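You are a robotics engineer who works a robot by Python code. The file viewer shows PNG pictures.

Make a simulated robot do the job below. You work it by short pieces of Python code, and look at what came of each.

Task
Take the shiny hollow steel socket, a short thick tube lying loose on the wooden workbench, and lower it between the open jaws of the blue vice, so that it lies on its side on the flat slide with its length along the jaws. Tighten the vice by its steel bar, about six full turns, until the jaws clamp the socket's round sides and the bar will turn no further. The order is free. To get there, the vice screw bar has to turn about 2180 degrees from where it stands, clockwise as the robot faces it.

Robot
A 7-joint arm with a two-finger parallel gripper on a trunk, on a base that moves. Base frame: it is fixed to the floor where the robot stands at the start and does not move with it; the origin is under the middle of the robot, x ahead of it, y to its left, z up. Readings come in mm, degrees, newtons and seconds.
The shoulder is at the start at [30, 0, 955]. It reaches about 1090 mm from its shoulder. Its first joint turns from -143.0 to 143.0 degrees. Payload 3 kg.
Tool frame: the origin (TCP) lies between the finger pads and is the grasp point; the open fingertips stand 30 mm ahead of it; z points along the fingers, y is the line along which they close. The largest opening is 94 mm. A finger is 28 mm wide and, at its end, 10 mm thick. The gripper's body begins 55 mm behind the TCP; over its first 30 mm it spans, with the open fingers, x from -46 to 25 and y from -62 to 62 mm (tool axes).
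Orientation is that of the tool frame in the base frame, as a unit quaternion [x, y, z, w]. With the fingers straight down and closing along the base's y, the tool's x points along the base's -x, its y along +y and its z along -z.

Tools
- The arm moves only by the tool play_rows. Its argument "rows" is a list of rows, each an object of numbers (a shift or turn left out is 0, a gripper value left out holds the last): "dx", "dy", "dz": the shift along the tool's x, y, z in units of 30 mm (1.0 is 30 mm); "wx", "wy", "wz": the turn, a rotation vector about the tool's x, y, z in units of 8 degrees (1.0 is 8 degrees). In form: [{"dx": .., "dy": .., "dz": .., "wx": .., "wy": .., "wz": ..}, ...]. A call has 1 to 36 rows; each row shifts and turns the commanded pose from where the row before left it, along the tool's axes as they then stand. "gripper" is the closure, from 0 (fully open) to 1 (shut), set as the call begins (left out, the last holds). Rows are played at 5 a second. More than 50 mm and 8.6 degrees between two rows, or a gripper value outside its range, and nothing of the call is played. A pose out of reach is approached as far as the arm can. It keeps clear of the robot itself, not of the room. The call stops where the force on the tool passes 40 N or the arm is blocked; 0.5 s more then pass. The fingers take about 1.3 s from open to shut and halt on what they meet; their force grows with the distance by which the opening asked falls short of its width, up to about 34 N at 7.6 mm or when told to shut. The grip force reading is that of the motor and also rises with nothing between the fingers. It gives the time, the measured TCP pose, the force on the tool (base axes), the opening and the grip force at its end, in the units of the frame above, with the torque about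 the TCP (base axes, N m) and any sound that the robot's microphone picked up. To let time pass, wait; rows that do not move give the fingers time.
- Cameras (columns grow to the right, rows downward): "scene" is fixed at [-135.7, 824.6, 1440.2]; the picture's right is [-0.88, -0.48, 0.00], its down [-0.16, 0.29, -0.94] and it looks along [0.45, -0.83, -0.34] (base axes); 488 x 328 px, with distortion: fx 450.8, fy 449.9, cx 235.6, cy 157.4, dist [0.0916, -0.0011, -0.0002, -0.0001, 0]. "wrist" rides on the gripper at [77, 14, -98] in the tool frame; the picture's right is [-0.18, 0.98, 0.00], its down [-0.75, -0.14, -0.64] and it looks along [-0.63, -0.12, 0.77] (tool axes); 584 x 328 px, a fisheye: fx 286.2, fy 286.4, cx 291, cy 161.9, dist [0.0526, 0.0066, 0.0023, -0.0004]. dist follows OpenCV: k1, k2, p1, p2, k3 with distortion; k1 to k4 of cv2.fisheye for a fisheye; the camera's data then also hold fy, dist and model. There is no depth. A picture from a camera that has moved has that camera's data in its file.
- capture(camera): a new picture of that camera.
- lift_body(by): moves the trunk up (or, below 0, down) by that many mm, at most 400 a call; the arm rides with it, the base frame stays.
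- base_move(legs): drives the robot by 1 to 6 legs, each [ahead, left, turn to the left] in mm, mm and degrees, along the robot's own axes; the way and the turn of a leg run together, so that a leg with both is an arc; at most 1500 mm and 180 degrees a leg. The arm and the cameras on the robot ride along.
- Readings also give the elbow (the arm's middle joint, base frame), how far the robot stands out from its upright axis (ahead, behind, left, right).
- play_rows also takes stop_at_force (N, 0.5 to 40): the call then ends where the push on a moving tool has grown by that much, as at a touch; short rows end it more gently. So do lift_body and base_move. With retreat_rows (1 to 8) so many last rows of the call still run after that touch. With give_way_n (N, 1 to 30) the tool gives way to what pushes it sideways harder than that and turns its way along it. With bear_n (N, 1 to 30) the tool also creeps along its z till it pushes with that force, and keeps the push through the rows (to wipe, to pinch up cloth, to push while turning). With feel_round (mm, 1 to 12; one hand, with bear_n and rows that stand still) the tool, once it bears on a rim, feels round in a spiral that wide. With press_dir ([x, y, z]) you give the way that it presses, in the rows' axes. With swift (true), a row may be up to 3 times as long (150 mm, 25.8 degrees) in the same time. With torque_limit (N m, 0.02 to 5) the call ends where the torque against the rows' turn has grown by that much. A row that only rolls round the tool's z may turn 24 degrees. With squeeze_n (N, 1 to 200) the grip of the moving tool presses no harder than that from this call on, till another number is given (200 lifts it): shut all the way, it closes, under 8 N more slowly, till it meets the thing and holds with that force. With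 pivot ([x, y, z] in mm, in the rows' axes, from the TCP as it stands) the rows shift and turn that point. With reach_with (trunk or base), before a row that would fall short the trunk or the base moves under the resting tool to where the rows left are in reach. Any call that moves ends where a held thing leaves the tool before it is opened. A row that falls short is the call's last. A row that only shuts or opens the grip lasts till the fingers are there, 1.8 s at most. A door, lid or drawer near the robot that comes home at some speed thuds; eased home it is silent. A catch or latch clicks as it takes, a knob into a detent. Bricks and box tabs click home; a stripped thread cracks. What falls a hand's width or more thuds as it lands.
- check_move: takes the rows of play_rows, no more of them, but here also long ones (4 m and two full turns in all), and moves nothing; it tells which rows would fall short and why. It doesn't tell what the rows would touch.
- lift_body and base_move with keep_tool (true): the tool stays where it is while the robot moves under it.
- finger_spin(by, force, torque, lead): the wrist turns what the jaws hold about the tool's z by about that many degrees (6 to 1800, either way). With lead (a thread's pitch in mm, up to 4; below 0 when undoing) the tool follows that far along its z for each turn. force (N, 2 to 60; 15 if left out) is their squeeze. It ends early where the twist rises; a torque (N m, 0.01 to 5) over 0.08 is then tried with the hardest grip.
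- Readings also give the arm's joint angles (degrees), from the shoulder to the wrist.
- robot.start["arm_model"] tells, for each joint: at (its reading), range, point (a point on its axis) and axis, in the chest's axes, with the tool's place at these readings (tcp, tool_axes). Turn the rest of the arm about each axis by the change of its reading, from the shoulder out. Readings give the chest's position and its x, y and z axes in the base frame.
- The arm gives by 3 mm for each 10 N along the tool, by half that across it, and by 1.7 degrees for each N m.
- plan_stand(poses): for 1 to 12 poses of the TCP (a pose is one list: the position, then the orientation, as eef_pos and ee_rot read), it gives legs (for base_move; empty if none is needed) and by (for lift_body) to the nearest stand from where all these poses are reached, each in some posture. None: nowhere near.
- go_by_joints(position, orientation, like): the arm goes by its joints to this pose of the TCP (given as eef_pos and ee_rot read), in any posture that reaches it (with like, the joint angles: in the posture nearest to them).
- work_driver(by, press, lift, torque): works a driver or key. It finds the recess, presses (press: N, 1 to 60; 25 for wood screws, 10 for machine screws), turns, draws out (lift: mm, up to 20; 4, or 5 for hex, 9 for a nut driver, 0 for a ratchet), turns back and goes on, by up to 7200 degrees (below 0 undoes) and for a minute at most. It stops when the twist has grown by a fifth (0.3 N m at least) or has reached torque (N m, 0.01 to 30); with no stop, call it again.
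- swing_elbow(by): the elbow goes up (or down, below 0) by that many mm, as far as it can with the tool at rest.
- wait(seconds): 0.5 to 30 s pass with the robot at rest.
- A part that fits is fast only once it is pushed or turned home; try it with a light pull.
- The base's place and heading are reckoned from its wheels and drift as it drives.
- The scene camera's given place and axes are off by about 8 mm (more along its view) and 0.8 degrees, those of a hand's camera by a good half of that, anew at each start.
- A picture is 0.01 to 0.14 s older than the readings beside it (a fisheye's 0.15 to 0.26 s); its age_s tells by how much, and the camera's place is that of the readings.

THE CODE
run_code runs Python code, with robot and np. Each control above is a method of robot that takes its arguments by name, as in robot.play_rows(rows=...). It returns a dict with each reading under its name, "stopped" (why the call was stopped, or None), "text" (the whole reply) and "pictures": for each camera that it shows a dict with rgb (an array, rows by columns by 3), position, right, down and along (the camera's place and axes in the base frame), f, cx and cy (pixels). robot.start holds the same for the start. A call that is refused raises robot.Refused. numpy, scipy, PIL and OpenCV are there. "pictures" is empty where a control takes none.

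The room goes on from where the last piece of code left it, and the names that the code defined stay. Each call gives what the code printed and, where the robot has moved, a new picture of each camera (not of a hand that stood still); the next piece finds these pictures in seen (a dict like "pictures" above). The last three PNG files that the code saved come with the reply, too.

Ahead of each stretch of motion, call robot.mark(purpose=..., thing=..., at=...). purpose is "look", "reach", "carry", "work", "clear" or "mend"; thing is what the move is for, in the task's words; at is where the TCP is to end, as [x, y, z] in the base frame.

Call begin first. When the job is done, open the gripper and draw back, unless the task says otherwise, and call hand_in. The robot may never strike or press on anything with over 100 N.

Request:
begin()

```text
The code runs in /workdir/runs/start0.
clock: 0.0
eef_pos: [473.1, 318.2, 1259.2]
ee_rot: [0.001, 1.0, -0.001, -0.001]
force: [-1.3, -0.2, -0.6]
moment: [0.0, -0.02, 0.01]
opening: 94.1
grasp_force: 0.1
joint angles: [-30.8, 12.0, -2.4, 6.9, 4.5, 38.8, 35.6]
elbow: [287.1, 186.3, 1465.6]
trunk travel left (down, up): [-47.0, 343.0]
robot x, y, heading: [-3.6, 1.9, -0.1]
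stands out: [544.0, 265.0, 385.0, 235.0]
chest position: [2.4, 2.2, 1039.0]
chest axes: [[1.0, 0.0, -0.002], [0.0, 1.0, -0.0025], [0.002, 0.0025, 1.0]]
at 0 s; pictures: scene, wrist
```

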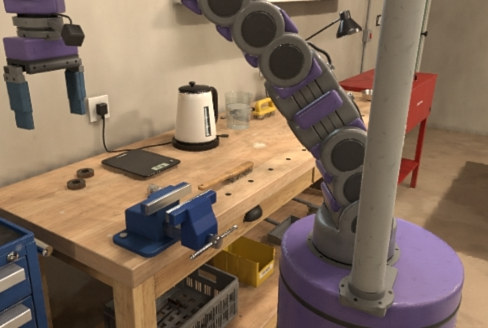

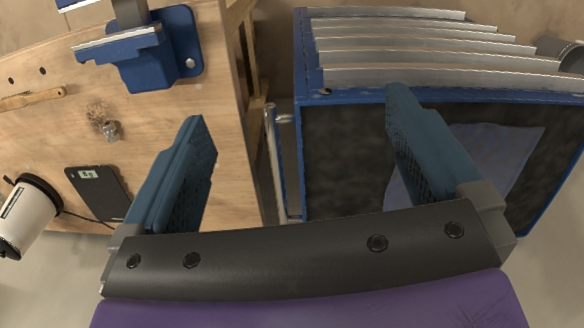

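```python
import cv2, json
from PIL import Image
S=robot.start
print({k:v for k,v in S.items() if k not in('pictures','text')})
for c,p in S['pictures'].items():
    print(c,{k:v for k,v in p.items() if k!='rgb'})
def save(img,name,crop=None,s=3):
    if crop: img=img[crop[1]:crop[3],crop[0]:crop[2]]
    Image.fromarray(cv2.resize(img,None,fx=s,fy=s,interpolation=cv2.INTER_CUBIC)).save(name)
save(S['pictures']['scene']['rgb'],'a.png',(60,130,290,290),6)
save(S['pictures']['wrist']['rgb'],'b.png',(0,0,290,200),5)
```

```text
{'stopped': None, 'clock': 0.0, 'eef_pos': [473.1, 318.2, 1259.2], 'ee_rot': [0.001, 1.0, -0.001, -0.001], 'force': [-1.3, -0.2, -0.6], 'moment': [0.0, -0.02, 0.01], 'opening': 94.1, 'grasp_force': 0.1, 'joint angles': [-30.8, 12.0, -2.4, 6.9, 4.5, 38.8, 35.6], 'elbow': [287.1, 186.3, 1465.6], 'trunk travel left (down, up)': [-47.0, 343.0], 'robot x, y, heading': [-3.6, 1.9, -0.1], 'stands out': [544.0, 265.0, 385.0, 235.0], 'chest position': [2.4, 2.2, 1039.0], 'chest axes': [[1.0, 0.0, -0.002], [0.0, 1.0, -0.0025], [0.002, 0.0025, 1.0]], 'arm_model': {'at': [-30.8, 11.95, -2.44, 6.89, 4.46, 38.78, 35.64], 'range': [[-141.0, 141.0], [-24.0, 37.0], [-36.0, 36.0], [-17.0, 37.0], [-164.0, 164.0], [-39.0, 39.0], [-172.0, 172.0]], 'point': [[28.1, -2.3, -84.1], [63.5, 18.5, 130.1], [130.4, 61.6, 240.8], [285.5, 180.1, 427.7], [335.0, 215.6, 458.2], [468.3, 311.3, 418.2], [468.5, 311.5, 358.2]], 'axis': [[0.002, 0.0025, -1.0], [-1.536, 2.577, 0.0032], [1.3948, 0.8328, -1.1666], [-2.2111, 3.3222, -0.2719], [0.727, 0.5205, 0.4478], [-1.7482, 2.438, 0.0046], [0.0029, 0.004, -1.0]], 'slides': [False, False, False, False, False, False, False], 'tcp': [468.9, 312.0, 223.2], 'tool_axes': [[-1.0, -0.0001, -0.0029], [-0.0002, 1.0, 0.004], [0.0029, 0.004, -1.0]]}}
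scene {'position': array([-135.7,  824.6, 1440.2]), 'right': array([-0.8788, -0.4772,  0.    ]), 'down': array([-0.1599,  0.2944, -0.9422]), 'along': array([ 0.4496, -0.828 , -0.3351]), 'f': 450.8, 'cx': 235.6, 'cy': 157.4, 'fy': 449.9, 'dist': array([ 0.0916, -0.0011, -0.0002, -0.0001,  0.    ]), 'model': 'radial', 'age_s': 0.111}
wrist {'position': array([ 399.4,  332.7, 1356. ]), 'right': array([ 1.843e-01,  9.828e-01, -7.000e-04]), 'down': array([ 0.7543, -0.1409,  0.6412]), 'along': array([ 0.6301, -0.1187, -0.7674]), 'f': 286.2, 'cx': 291.0, 'cy': 161.9, 'fy': 286.4, 'dist': array([ 0.0526,  0.0066,  0.0023, -0.0004]), 'model': 'fisheye', 'age_s': 0.236}
at 0 s; pictures: a.png, b.png
```

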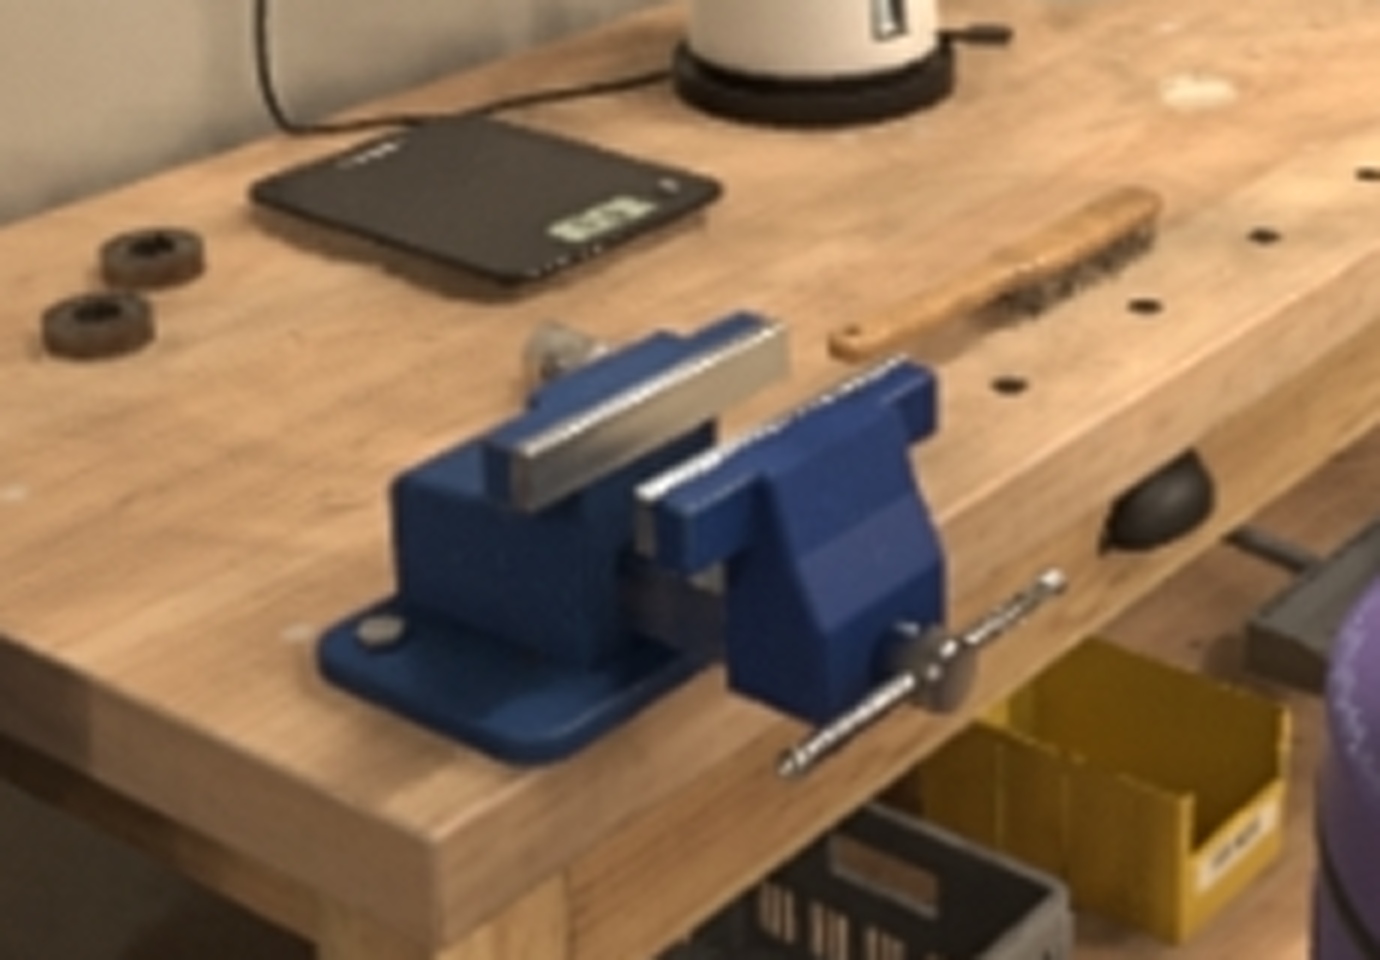

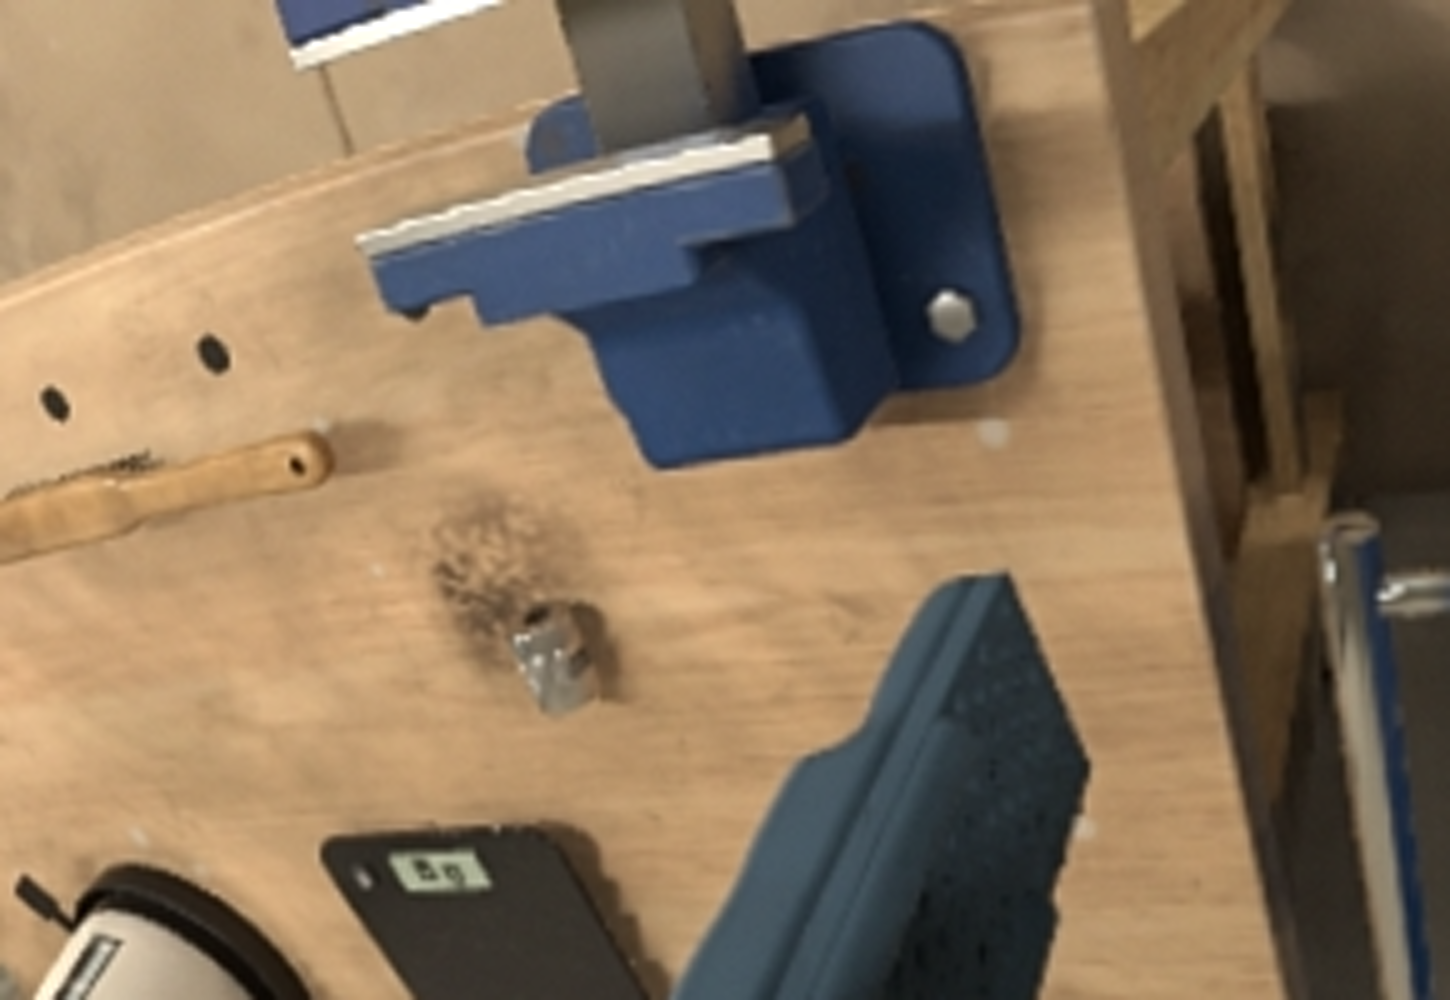

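```python
from scipy.spatial.transform import Rotation as R
from scipy.optimize import least_squares
def K(p): return np.array([[p['f'],0,p['cx']],[0,p['fy'],p['cy']],[0,0,1.]])
def ray(p,uv):
    a=np.array(uv,float).reshape(1,1,2)
    if p['model']=='fisheye': n=cv2.fisheye.undistortPoints(a,K(p),np.array(p['dist'],float))
    else: n=cv2.undistortPoints(a,K(p),np.array(p['dist'],float))
    x,y=n.ravel()
    d=x*np.array(p['right'])+y*np.array(p['down'])+np.array(p['along'])
    return np.array(p['position'],float),d/np.linalg.norm(d)
def proj(p,X):
    X=np.atleast_2d(X).astype(float)-p['position']
    c=np.stack([X@p['right'],X@p['down'],X@p['along']],1)
    if p['model']=='fisheye':
        r=np.hypot(c[:,0],c[:,1]); th=np.arctan2(r,c[:,2]); k=p['dist']
        td=th*(1+k[0]*th**2+k[1]*th**4+k[2]*th**6+k[3]*th**8)
        return np.stack([p['f']*td*c[:,0]/r+p['cx'],p['fy']*td*c[:,1]/r+p['cy']],1)
    return cv2.projectPoints(c,np.zeros(3),np.zeros(3),K(p),np.array(p['dist'],float))[0].reshape(-1,2)
def tri(obs):
    A=np.zeros((3,3));b=np.zeros(3);rs=[ray(p,uv) for p,uv in obs]
    for o,d in rs:
        M=np.eye(3)-np.outer(d,d);A+=M;b+=M@o
    X=np.linalg.solve(A,b)
    return X.round(1),[round(float(np.linalg.norm(np.cross(X-o,d))),1) for o,d in rs]
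def onz(p,uv,z):
    o,d=ray(p,uv);return (o+d*(z-o[2])/d[2]).round(1)
def onx(p,uv,x):
    o,d=ray(p,uv);return (o+d*(x-o[0])/d[0]).round(1)
sc0=S['pictures']['scene'];w0=S['pictures']['wrist']
fa=lambda u,v:(60+(u+.5)/6-.5,130+(v+.5)/6-.5)
fb=lambda u,v:((u+.5)/5-.5,(v+.5)/5-.5)
for n,a,b in [('bolt',(380,630),(952,314)),('fixjaw top +y',(518,452),(770,137)),('fixjaw top -y',(785,324),(357,238)),('movjaw -y',(897,356),(298,68)),('brush hole',(850,331),(297,466)),('dog1',(1010,385),(213,354)),('dog2',(1144,306),(55,403)),('socket',(565,355),(555,660)),('lcd',(603,220),(440,871)),('corner',(438,838),(1090,5))]:
    print(n,tri([(sc0,fa(*a)),(w0,fb(*b))]))
save(sc0['rgb'],'a.png',None,3)
save(w0['rgb'],'b.png',None,2.5)
```

```text
bolt (array([517. , 150.2, 934.6]), [1.4, 1.4])
fixjaw top +y (array([ 435. ,  163.2, 1031.8]), [0.5, 0.5])
fixjaw top -y (array([ 417.7,   29.8, 1031.2]), [3.3, 3.3])
movjaw -y (array([ 368.8,   29.5, 1026.3]), [5.1, 5.1])
brush hole (array([ 486.8, -119.3,  957.3]), [4.7, 4.7])
dog1 (array([ 439.5, -180.3,  915.2]), [6.3, 6.3])
dog2 (array([ 426.3, -292.3,  915.3]), [7.7, 7.7])
socket (array([595.2, -55. , 950.3]), [1.8, 1.8])
lcd (array([ 678.9, -187.7,  954. ]), [5.1, 5.1])
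corner (array([438.6, 213.1, 905.3]), [0.6, 0.6])
at 0 s; pictures: a.png, b.png
```

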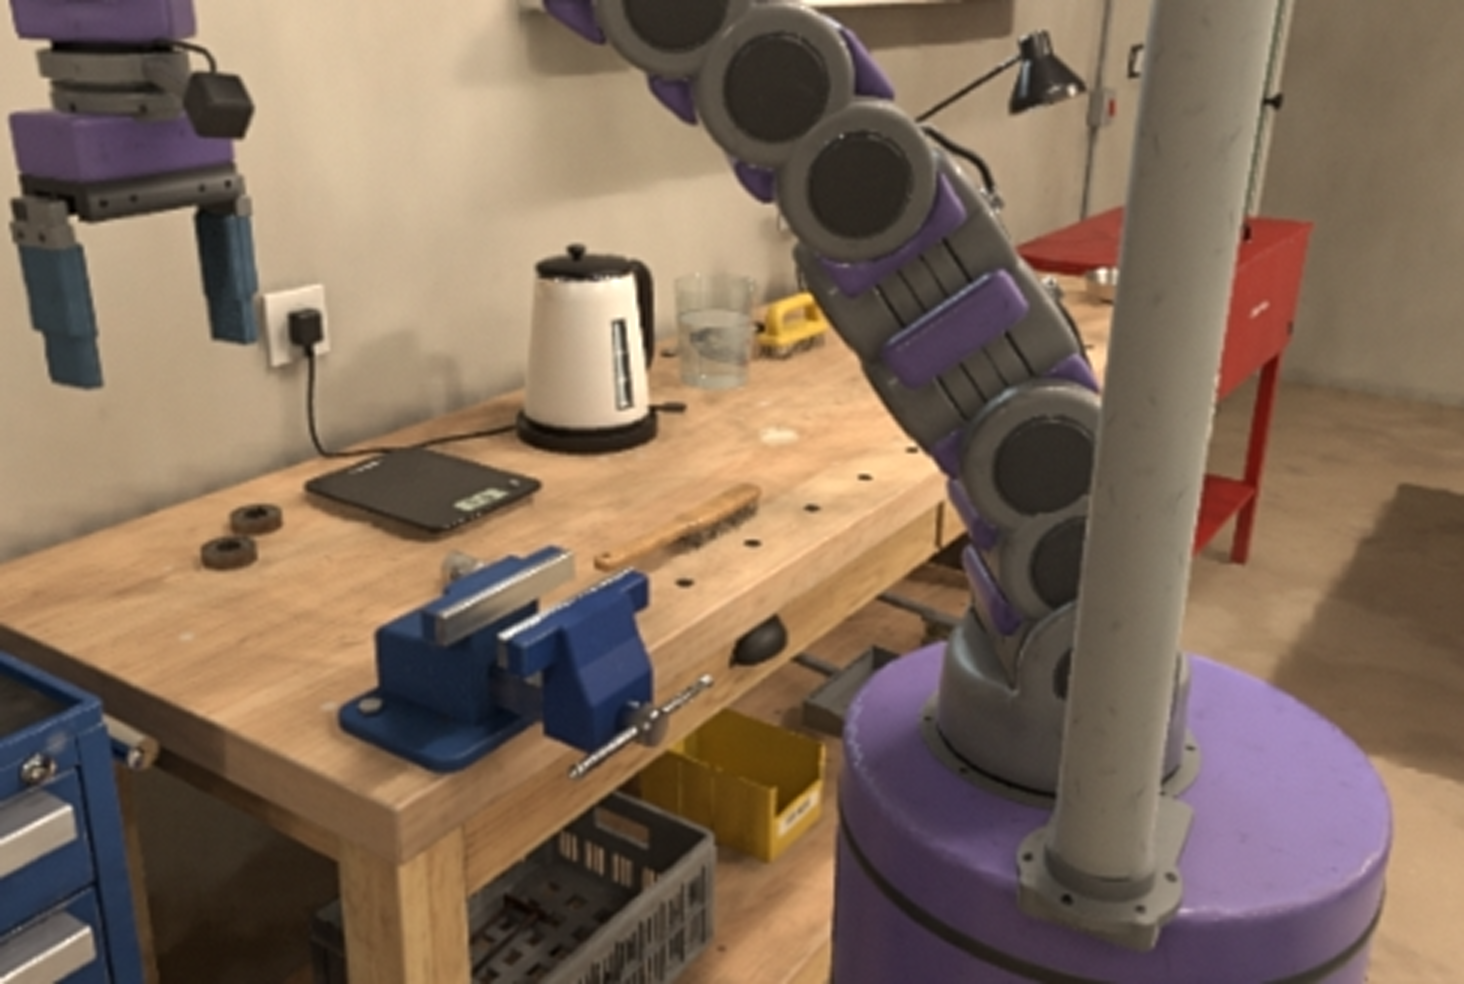

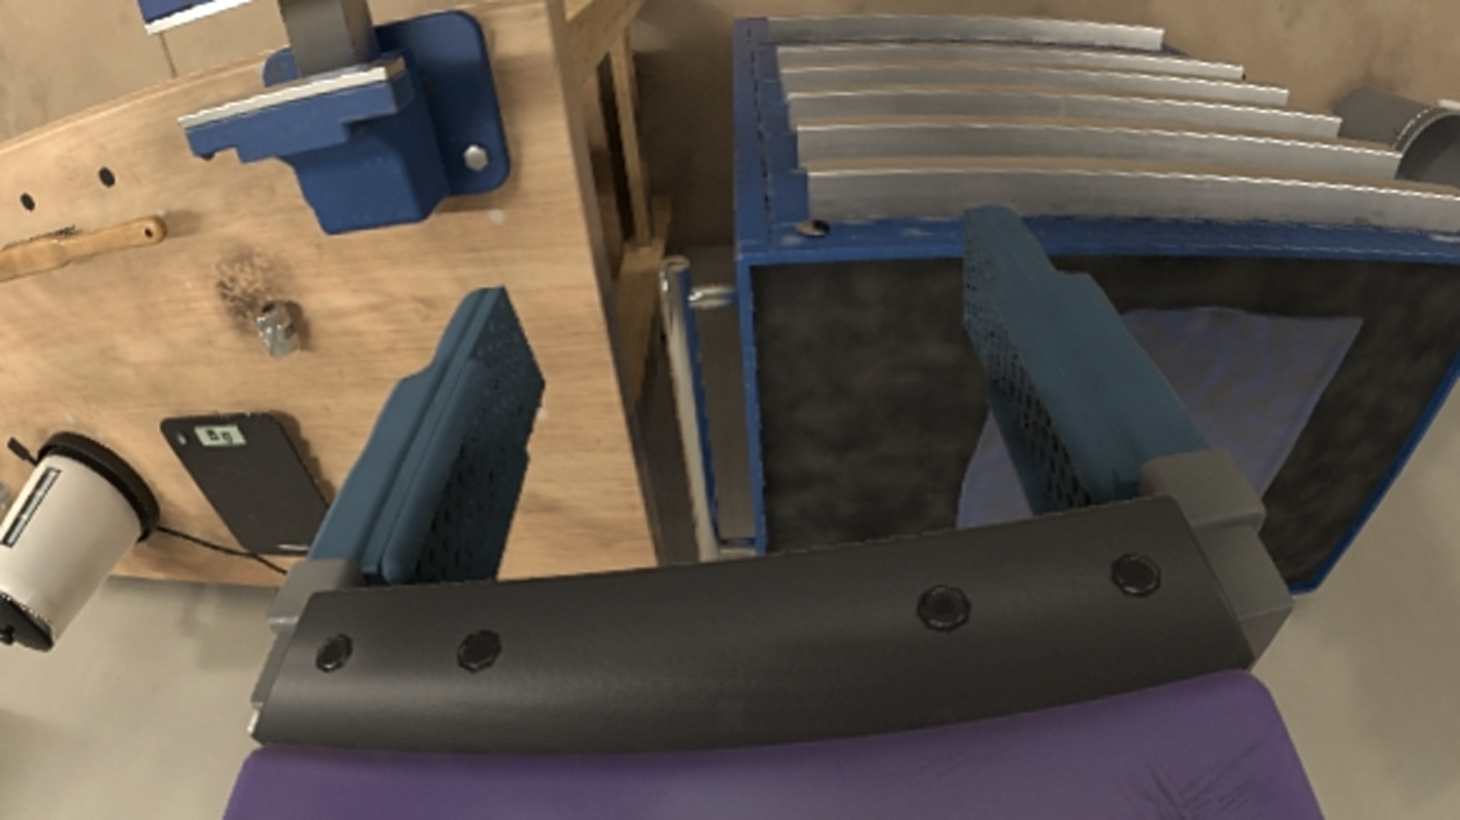

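```python
for z in (930,940):
    print(z,onz(w0,fb(540,620),z),onz(w0,fb(568,695),z))
def Rdown(yaw):  # yaw 0 = start orientation; about base z
    return R.from_euler('z',yaw,degrees=True)*R.from_quat([0,1,0,0])
cur=dict(p=np.array(S['eef_pos']),R=R.from_quat(S['ee_rot']))
def upd(r):
    global last
    last=r;cur['p']=np.array(r['eef_pos'],float);cur['R']=R.from_quat(r['ee_rot'])
    print({k:r[k] for k in ('stopped','clock','eef_pos','ee_rot','force','moment','opening','grasp_force','joint angles','trunk travel left (down, up)','robot x, y, heading') if k in r})
    return r
def rows_from(poses,p0=None,R0=None):
    p=cur['p'] if p0 is None else np.array(p0,float);Q=cur['R'] if R0 is None else R0;rows=[]
    for pn,Qn in poses:
        d=Q.inv().apply(np.array(pn)-p)/30;w=(Q.inv()*Qn).as_rotvec(degrees=True)/8
        rows.append(dict(zip(('dx','dy','dz','wx','wy','wz'),[float(v) for v in (*d,*w)])))
        p,Q=np.array(pn,float),Qn
    return rows
def line(p1,R1,p0=None,R0=None,step=30,ang=6.5,ease=True):
    p0=cur['p'] if p0 is None else np.array(p0,float);R0=cur['R'] if R0 is None else R0
    p1=np.array(p1,float);w=(R0.inv()*R1).as_rotvec()
    n=max(2,int(np.ceil(max(np.linalg.norm(p1-p0)/step,np.degrees(np.linalg.norm(w))/ang))))
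    t=np.arange(1,n+1)/n
    if ease: t=t-0.25*np.sin(2*np.pi*t)/(2*np.pi)
    return [(p0+(p1-p0)*s,R0*R.from_rotvec(w*s)) for s in t]
print(robot.check_move(rows=rows_from([((500,200,1190),Rdown(-60)),((600,-60,1060),Rdown(-90)),((600,-60,955),Rdown(-90)),((600,-60,1100),Rdown(-90)),((400,100,1100),Rdown(-6)),((400,100,1010),Rdown(-6))]))['text'])
def Rhor(yaw,pitch=0,roll=0):
    # tool z along heading yaw, pitched down; roll 0: tool x (camera side) down
    return R.from_euler('z',yaw,degrees=True)*R.from_euler('y',90+pitch,degrees=True)*R.from_euler('z',roll,degrees=True)
for pitch in (0,15,30):
  for roll in (0,180):
    q=Rhor(-6,pitch,roll).as_quat()
    ps=[[270,110+60*np.cos(a),950+60*np.sin(a),*q] for a in np.arange(0,6.28,1.57)]
    r=robot.plan_stand(poses=[[float(v) for v in p] for p in ps]);print(pitch,roll,r['text'])
```

```text
930 [587.2 -68.3 930. ] [622.5 -76.2 930. ]
940 [582.8 -58.8 940. ] [617.3 -66.6 940. ]
every row is in reach
0 0 legs: [[0.0, -150.0, 0.0]]
by: 200.0
0 180 legs: [[0.0, -150.0, 0.0]]
by: 200.0
15 0 legs: [[-150.0, -75.0, 0.0]]
by: 200.0
15 180 legs: [[-150.0, -75.0, 0.0]]
by: 200.0
30 0 legs: [[-75.0, -150.0, 0.0]]
by: 200.0
30 180 legs: [[-225.0, -150.0, 0.0]]
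by: 0.0
at 0 s; pictures: scene, wrist
```

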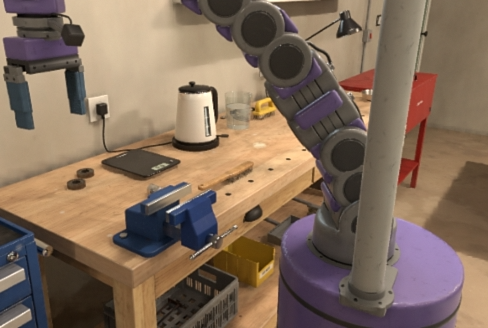

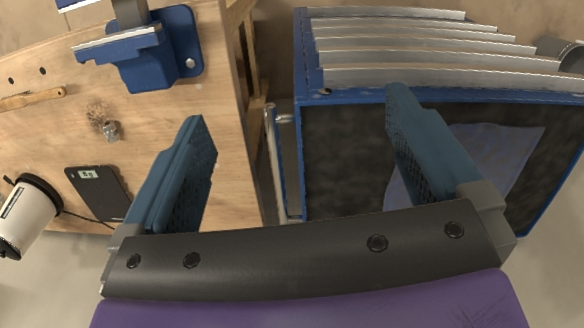

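```python
robot.mark(purpose='reach',thing='steel socket',at=[603,-67,955])
r=upd(robot.play_rows(rows=rows_from(line((520,170,1180),Rdown(-78)))))
w1=robot.capture(camera='wrist')['pictures']['wrist'];sc1=robot.capture(camera='scene')['pictures']['scene']
save(w1['rgb'],'b.png',None,2.5)
```

```text
{'stopped': None, 'clock': 3.6, 'eef_pos': [520.2, 169.1, 1180.3], 'ee_rot': [0.627, 0.779, 0.002, 0.0], 'force': [-0.1, -0.1, 0.0], 'moment': [-0.01, -0.02, -0.02], 'opening': 94.1, 'grasp_force': 0.0, 'joint angles': [-16.6, 8.8, -1.5, 15.3, 2.8, 30.6, 95.8], 'trunk travel left (down, up)': [-47.0, 343.0], 'robot x, y, heading': [-3.6, 1.9, -0.1]}
at 4 s; pictures: scene, wrist, b.png
```

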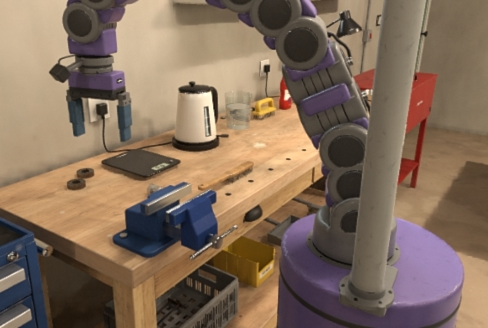

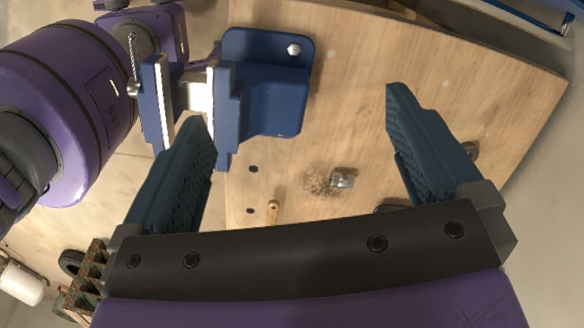

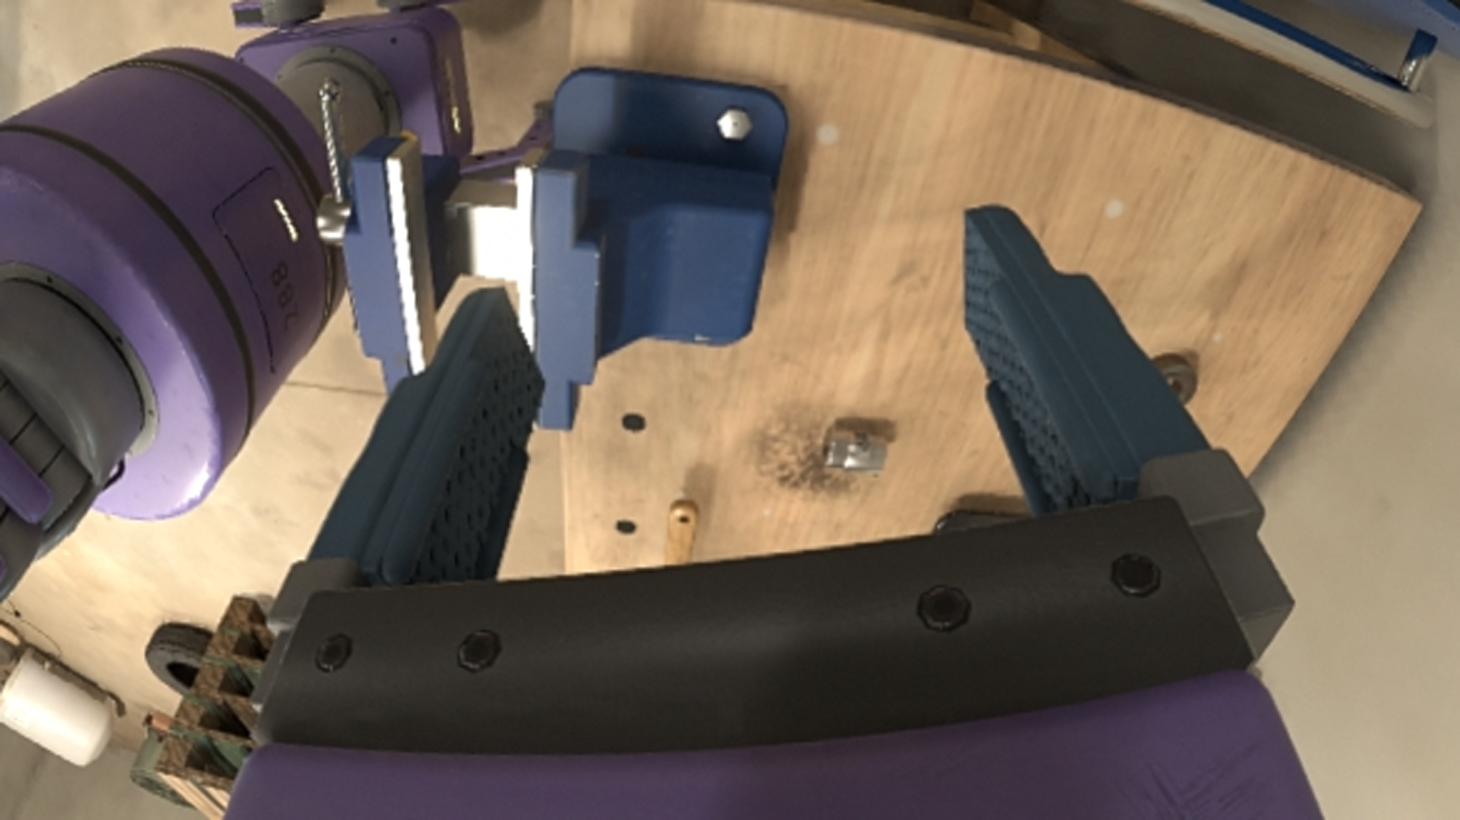

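```python
r1=r
def avg(cam,n=6):
    ps=[robot.capture(camera=cam)['pictures'][cam] for _ in range(n)]
    p=dict(ps[-1]);p['rgb']=np.mean([q['rgb'].astype(float) for q in ps],0).round().astype(np.uint8);return p
def savg(img,name,crop,s,g=10,marks=None):
    im=cv2.resize(img[crop[1]:crop[3],crop[0]:crop[2]],None,fx=s,fy=s,interpolation=cv2.INTER_CUBIC).copy()
    for u in range(-(-crop[0]//g)*g,crop[2],g):
        x=int((u-crop[0]+.5)*s);cv2.line(im,(x,0),(x,8),(0,255,0),1);cv2.putText(im,str(u),(x-12,20),0,.4,(0,255,0),1)
    for v in range(-(-crop[1]//g)*g,crop[3],g):
        y=int((v-crop[1]+.5)*s);cv2.line(im,(0,y),(8,y),(0,255,0),1);cv2.putText(im,str(v),(10,y+4),0,.4,(0,255,0),1)
    if marks is not None:
        for u,v in marks: cv2.circle(im,(int((u-crop[0]+.5)*s),int((v-crop[1]+.5)*s)),2,(255,0,0),-1)
    Image.fromarray(im).save(name)
    return lambda u,v:(crop[0]+(u+.5)/s-.5,crop[1]+(v+.5)/s-.5)
w1=avg('wrist');sc1=avg('scene')
f1=savg(w1['rgb'],'a.png',(115,15,265,185),7)
f1b=savg(w1['rgb'],'b.png',(230,30,380,220),6)
fs=savg(sc1['rgb'],'c.png',(125,172,250,268),11)
```

```text
at 4 s; pictures: a.png, b.png, c.png
```

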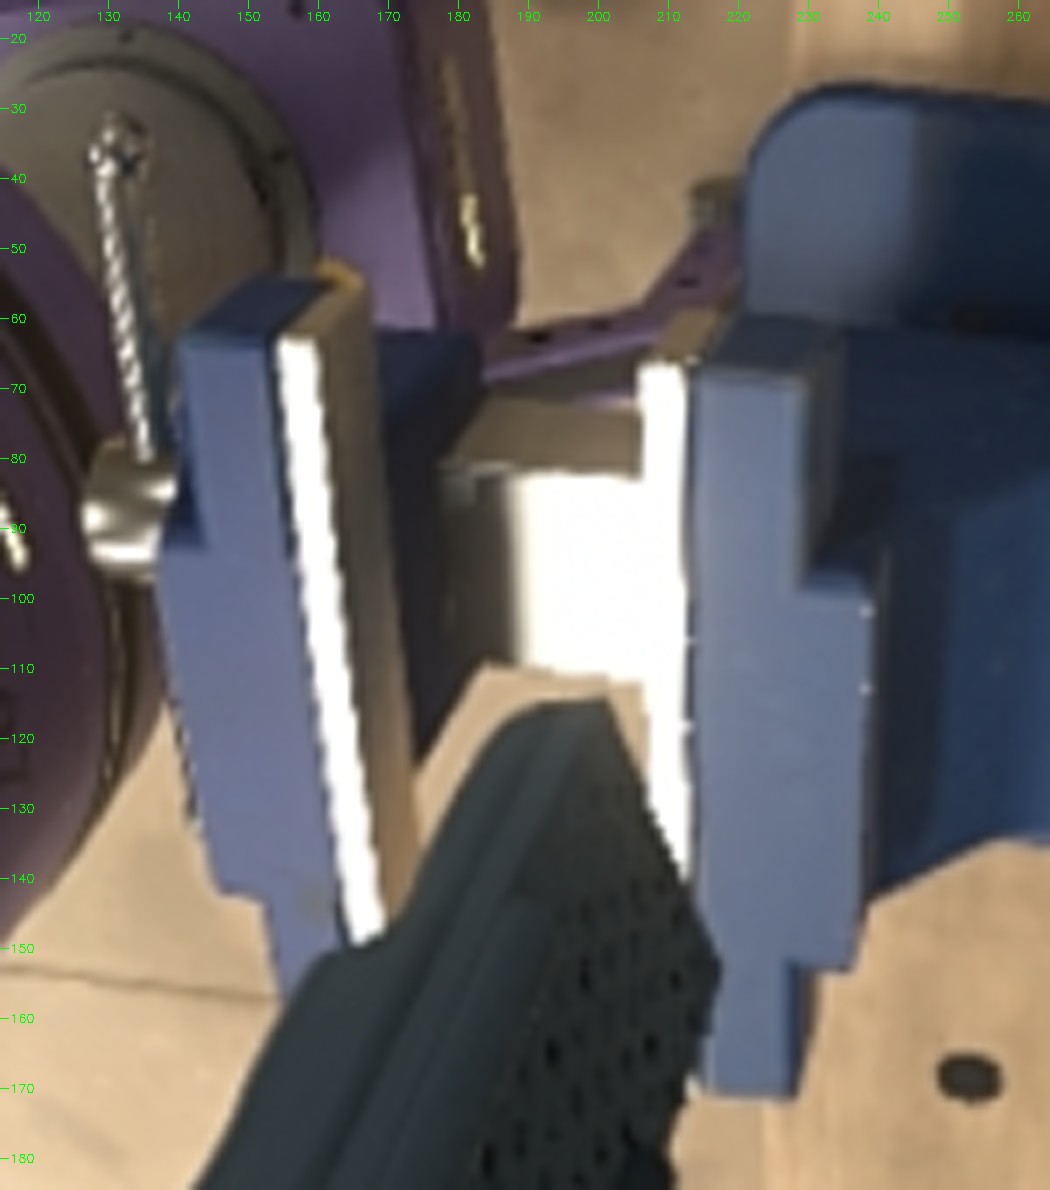

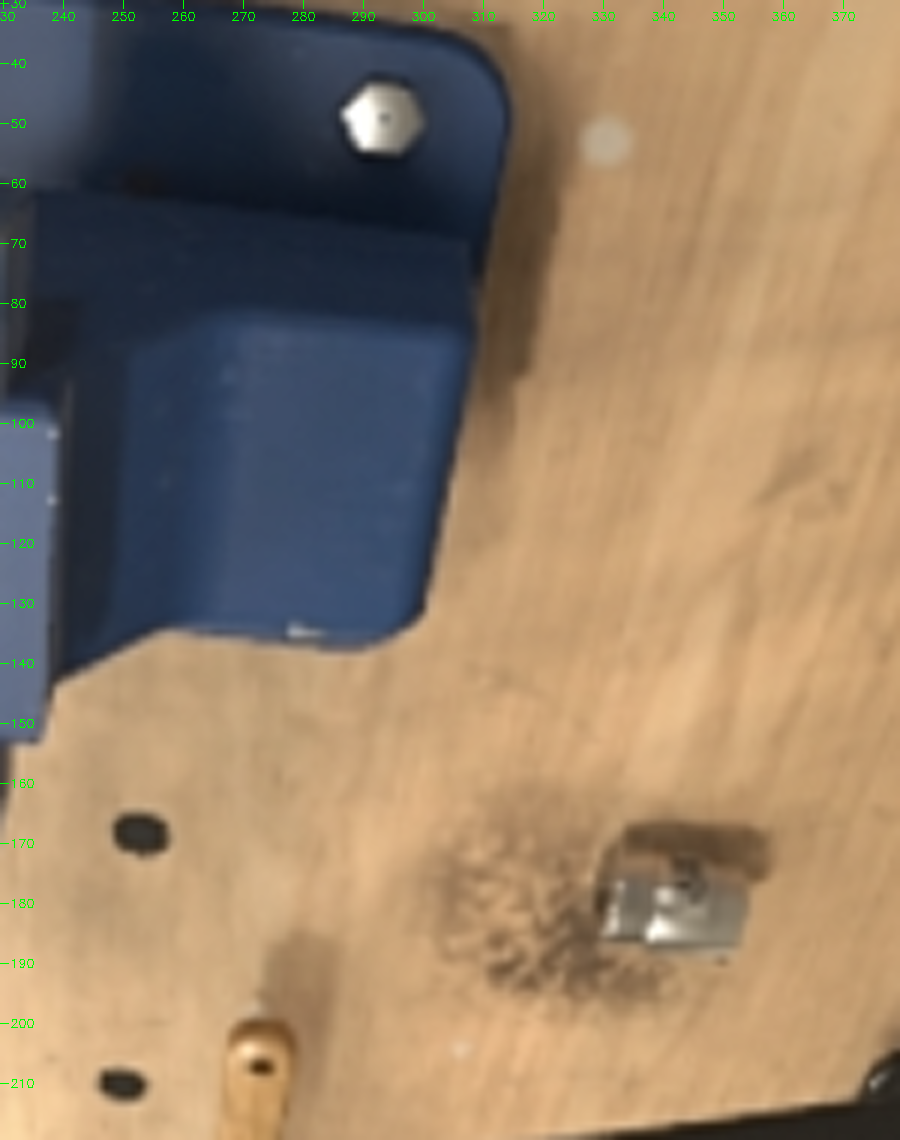

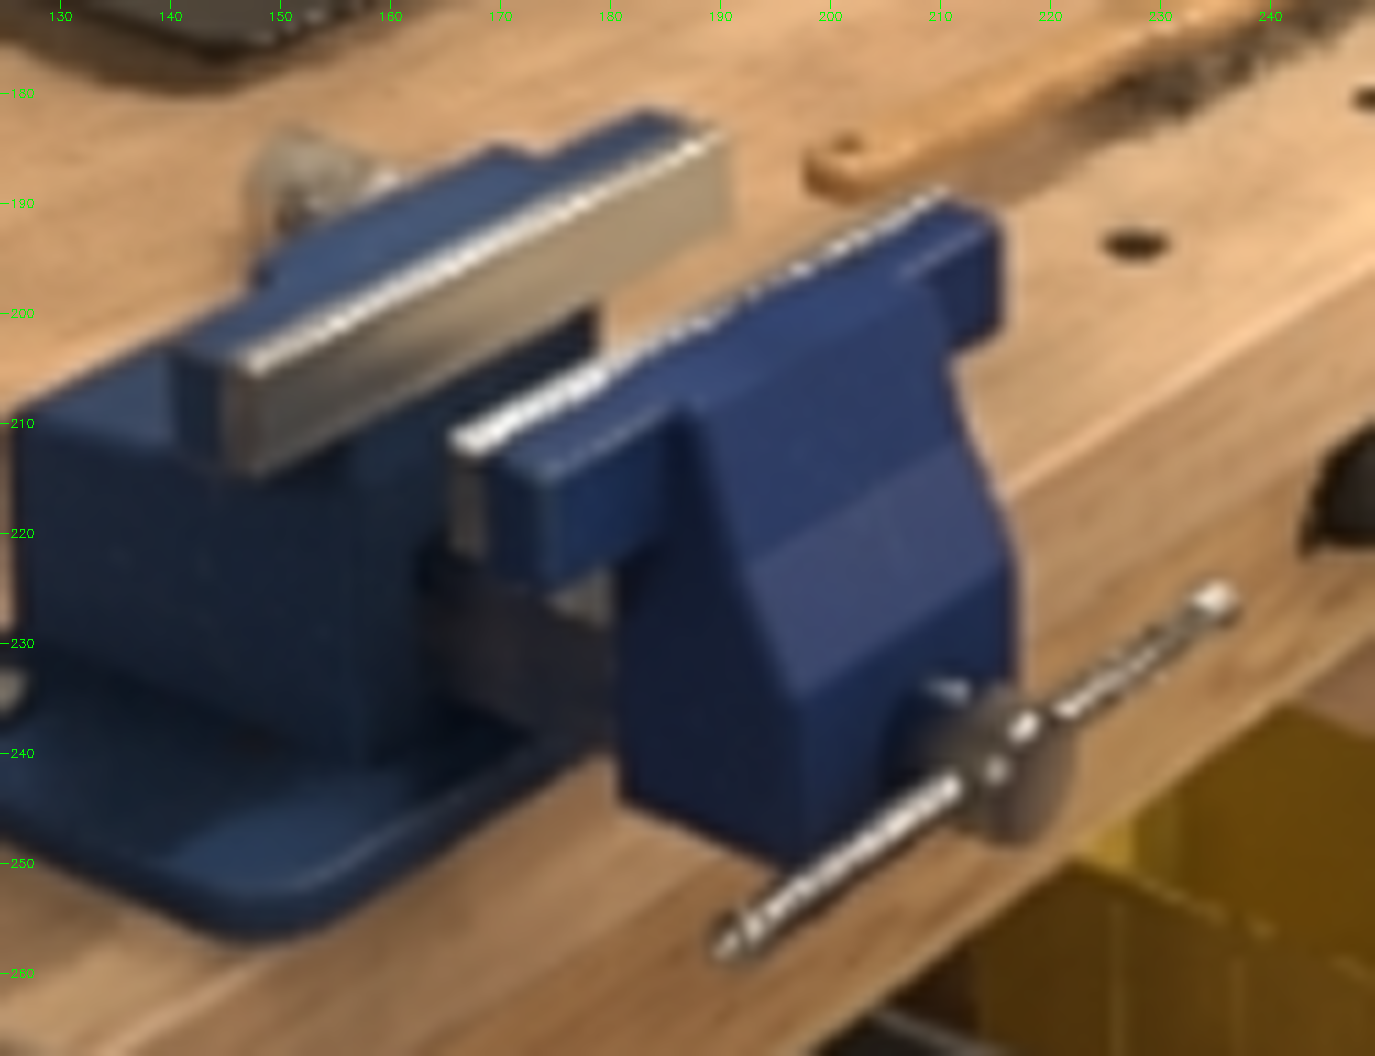

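```python
views={'s':sc0,'w0':w0,'w1':w1}
obs={
'bolt':{'s':fa(380,630),'w0':fb(950,314),'w1':f1b(384,119)},
'fixP':{'s':fs(252,370),'w0':fb(768,135),'w1':f1(641,364)},
'fixM':{'s':fs(728,136),'w0':fb(355,237)},
'fixbackP':{'s':fs(168,343),'w0':fb(790,222),'w1':f1(806,378)},
'fixbackM':{'s':fs(648,108),'w0':fb(388,312),'w1':f1(795,1102)},
'movP':{'s':fs(450,436),'w1':f1(316,340)},
'movM':{'s':fs(935,187),'w0':fb(298,70)},
'movfrontP':{'s':fs(545,472),'w1':f1(180,340)},
'brush':{'s':fs(848,144),'w0':fb(297,466),'w1':f1b(261,1066)},
'dog1':{'s':fs(1136,244),'w0':fb(213,354),'w1':f1b(141,834)},
'dog2':{'s':fa(1144,306),'w0':fb(55,403),'w1':f1b(122,1084)},
'spot':{'s':fa(297,632),'w0':fb(993,432),'w1':f1b(606,142)},
'spot2':{'w0':fb(377,570),'w1':f1b(461,1049)},
'spot3':{'s':fa(12,493),'w0':fb(1084,826),'w1':(1115/2.5-.3,209/2.5-.3)},
'sock':{'w0':fb(555,657),'w1':f1b(676,903)},
'ballP':{'s':fs(737,942),'w1':f1(120,147)},
}
tips=[((14,-47,30),f1(606,697)),((-14,-47,30),f1(721,968)),((14,47,30),(966/2.5-.3,210/2.5-.3)),((-14,47,30),(966/2.5-.3,326/2.5-.3))]
def corr(p,e):
    q=dict(p);A=np.stack([p['right'],p['down'],p['along']],1)
    q['position']=p['position']+A@e[:3];B=A@R.from_rotvec(e[3:6],degrees=True).as_matrix()
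    q['right'],q['down'],q['along']=B.T;return q
def BA(usetips=True,show=True):
    global E,PT,V
    names=[n for n in obs if len(obs[n])>1];wv=[v for v in views if v!='s']
    X0=np.concatenate([tri([(views[v],uv) for v,uv in obs[n].items()])[0] for n in names])
    def mk(x):
        V={'s':corr(views['s'],x[:6])}
        for i,v in enumerate(wv):V[v]=corr(corr(views[v],x[6:12]),x[12+6*i:18+6*i])
        return V
    m=12+6*len(wv)
    def res(x):
        V=mk(x);X=x[m:].reshape(-1,3)
        o=[x[:3]/[6,6,10],x[3:6]/.6,x[6:9]/3.5,x[9:12]/.35,(x[12:m].reshape(-1,6)/[.5,.5,.5,.1,.1,.1]).ravel()]
        for n,P in zip(names,X):
            for v,uv in obs[n].items():o.append((proj(V[v],P)[0]-uv)/.5)
        if usetips:
            c=corr(w0,x[6:12]);Q=R.from_quat(S['ee_rot'])
            for t,uv in tips:o.append((proj(c,S['eef_pos']+Q.apply(t))[0]-uv)/3)
        return np.concatenate(o)
    s=least_squares(res,np.r_[np.zeros(m),X0],loss='soft_l1');E=s.x;V=mk(E);PT=dict(zip(names,E[m:].reshape(-1,3)))
    print('cost',s.cost,E[:12].round(2))
    if show:
      for n in names:print(n,PT[n].round(1),[round(float(np.linalg.norm(proj(V[v],PT[n])[0]-uv)),1) for v,uv in obs[n].items()])
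for t,uv in tips:print(proj(w0,S['eef_pos']+R.from_quat(S['ee_rot']).apply(t)),uv)
BA(False);BA(True)
```

```text
[[195.52974823 108.45618795]] (201.14285714285714, 114.14285714285714)
[[213.29502999 150.40761456]] (217.57142857142856, 152.85714285714286)
[[379.99926124  77.27697775]] (386.09999999999997, 83.7)
[[380.54228729 125.07737988]] (386.09999999999997, 130.1)
cost 151.69473162003175 [ 1.42  0.48  6.2  -0.9   0.5  -0.05 -0.4  -4.11 -4.23 -0.56 -0.38 -0.18]
bolt [523.4 130.1 904.4] [0.3, 0.2, 0.0]
fixP [ 433.9  145.5 1007.3] [0.1, 0.1, 0.0]
fixM [ 417.5    3.6 1005.4] [0.5, 0.3]
fixbackP [ 457.8  141.8 1005.7] [0.2, 0.3, 0.3]
fixbackM [4.4160e+02 3.0000e-01 1.0051e+03] [0.1, 0.5, 0.4]
movP [ 383.5  151.5 1007.5] [0.4, 0.2]
movM [ 366.3    8.1 1003.6] [1.1, 0.5]
movfrontP [ 360.4  152.9 1006.8] [0.0, 0.0]
brush [ 494.4 -162.8  922.9] [0.5, 0.3, 0.6]
dog1 [ 445.4 -225.3  876.6] [0.6, 0.9, 40.0]
dog2 [ 430.4 -342.8  878.1] [0.2, 0.9, 29.2]
spot [576.5 120.2 884.4] [0.2, 0.3, 0.3]
spot2 [ 559.8 -188.7  891.7] [0.4, 0.4]
spot3 [766.8  89.2 885.5] [0.2, 0.1, 0.1]
sock [ 623.  -117.   893.4] [0.1, 0.1]
ballP [311.6 164.7 928.6] [0.7, 0.4]
cost 152.84299972065423 [-0.22 -0.18 12.47 -0.95  0.54 -0.02 -1.62 -3.79 -2.44 -0.47 -0.4  -0.11]
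bolt [522.4 130.2 906.1] [0.3, 0.2, 0.1]
fixP [ 433.7  145.6 1008.3] [0.1, 0.2, 0.1]
fixM [ 417.4    4.6 1006.2] [0.5, 0.3]
fixbackP [ 457.5  141.9 1006.8] [0.3, 0.3, 0.3]
fixbackM [ 441.2    1.6 1006. ] [0.1, 0.4, 0.3]
movP [ 383.7  151.5 1008.5] [0.4, 0.2]
movM [ 366.5    9.  1004.4] [1.1, 0.5]
movfrontP [ 360.8  152.9 1007.7] [0.1, 0.0]
brush [ 493.3 -160.3  924.3] [0.4, 0.3, 0.5]
dog1 [ 444.6 -222.2  878.3] [0.6, 0.9, 40.2]
dog2 [ 429.6 -339.   879.7] [0.2, 0.9, 29.4]
spot [575.1 120.5 886.3] [0.2, 0.2, 0.3]
spot2 [ 558.3 -186.5  892.7] [0.3, 0.3]
spot3 [763.9  89.5 887.3] [0.1, 0.2, 0.1]
sock [ 621.1 -115.2  894.7] [0.1, 0.1]
ballP [312.3 164.7 930.1] [0.6, 0.3]
at 4 s; pictures: none, as the robot has not moved
```

```python
obs['dog1']['w1']=obs['dog2'].pop('w1')
BA(True)
print(onz(V['w1'],f1b(604,900),895),onz(V['w1'],f1b(747,911),895),onz(V['w0'],fb(538,618),895),onz(V['w0'],fb(570,695),895))
```

```text
cost 8.271470226282677 [ 0.82  2.71 16.48 -0.73  0.35 -0.54 -1.78 -2.78 -0.86 -0.14 -0.36 -0.18]
bolt [522.1 130.8 905.7] [0.2, 0.3, 0.1]
fixP [ 433.9  145.7 1008. ] [0.1, 0.2, 0.2]
fixM [ 417.6    6.6 1007.5] [0.6, 0.3]
fixbackP [ 457.5  142.1 1006.4] [0.1, 0.2, 0.2]
fixbackM [ 441.7    3.3 1006.6] [0.1, 0.2, 0.1]
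movP [ 384.   151.5 1008.3] [0.3, 0.1]
movM [ 367.    10.9 1006. ] [1.1, 0.5]
movfrontP [ 361.2  152.8 1007.6] [0.0, 0.0]
brush [ 493.3 -155.9  926.1] [0.0, 0.1, 0.1]
dog1 [ 441.8 -212.4  887.3] [0.1, 0.1, 0.1]
dog2 [ 428.  -328.6  888. ] [0.0, 0.0]
spot [574.5 121.2 885.6] [0.1, 0.1, 0.1]
spot2 [ 558.6 -186.9  889.5] [0.0, 0.0]
spot3 [763.7  90.2 885.3] [0.1, 0.5, 0.2]
sock [ 621.3 -115.2  891.7] [0.1, 0.1]
ballP [312.8 164.7 930.5] [0.2, 0.2]
[ 597.7 -111.2  895. ] [ 643.5 -114.8  895. ] [ 599.7 -109.1  895. ] [ 639.6 -116.4  895. ]
at 4 s; pictures: none, as the robot has not moved
```

```python
robot.mark(purpose='reach',thing='steel socket',at=[619,-108,920])
r=upd(robot.play_rows(rows=rows_from(line((617,-103,1000),Rdown(-97))),gripper=0.2))
w2=avg('wrist');views['w2']=w2
f2=savg(w2['rgb'],'a.png',(0,0,584,328),2.5,g=50)
u,v=proj(corr(w2,E[6:12]),[619,-108,901])[0].astype(int)
f2b=savg(w2['rgb'],'b.png',(u-60,max(0,v-45),u+60,v+45),10)
```

```text
{'stopped': None, 'clock': 7.1, 'eef_pos': [616.1, -101.8, 997.9], 'ee_rot': [0.751, 0.66, -0.002, 0.002], 'force': [0.4, 0.5, -0.3], 'moment': [-0.01, -0.02, -0.02], 'opening': 75.1, 'grasp_force': 0.0, 'joint angles': [3.7, 15.2, 5.0, 16.0, -7.7, 23.4, 89.0], 'trunk travel left (down, up)': [-47.0, 343.0], 'robot x, y, heading': [-3.6, 1.9, -0.1]}
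at 7 s; pictures: scene, wrist, a.png, b.png
```

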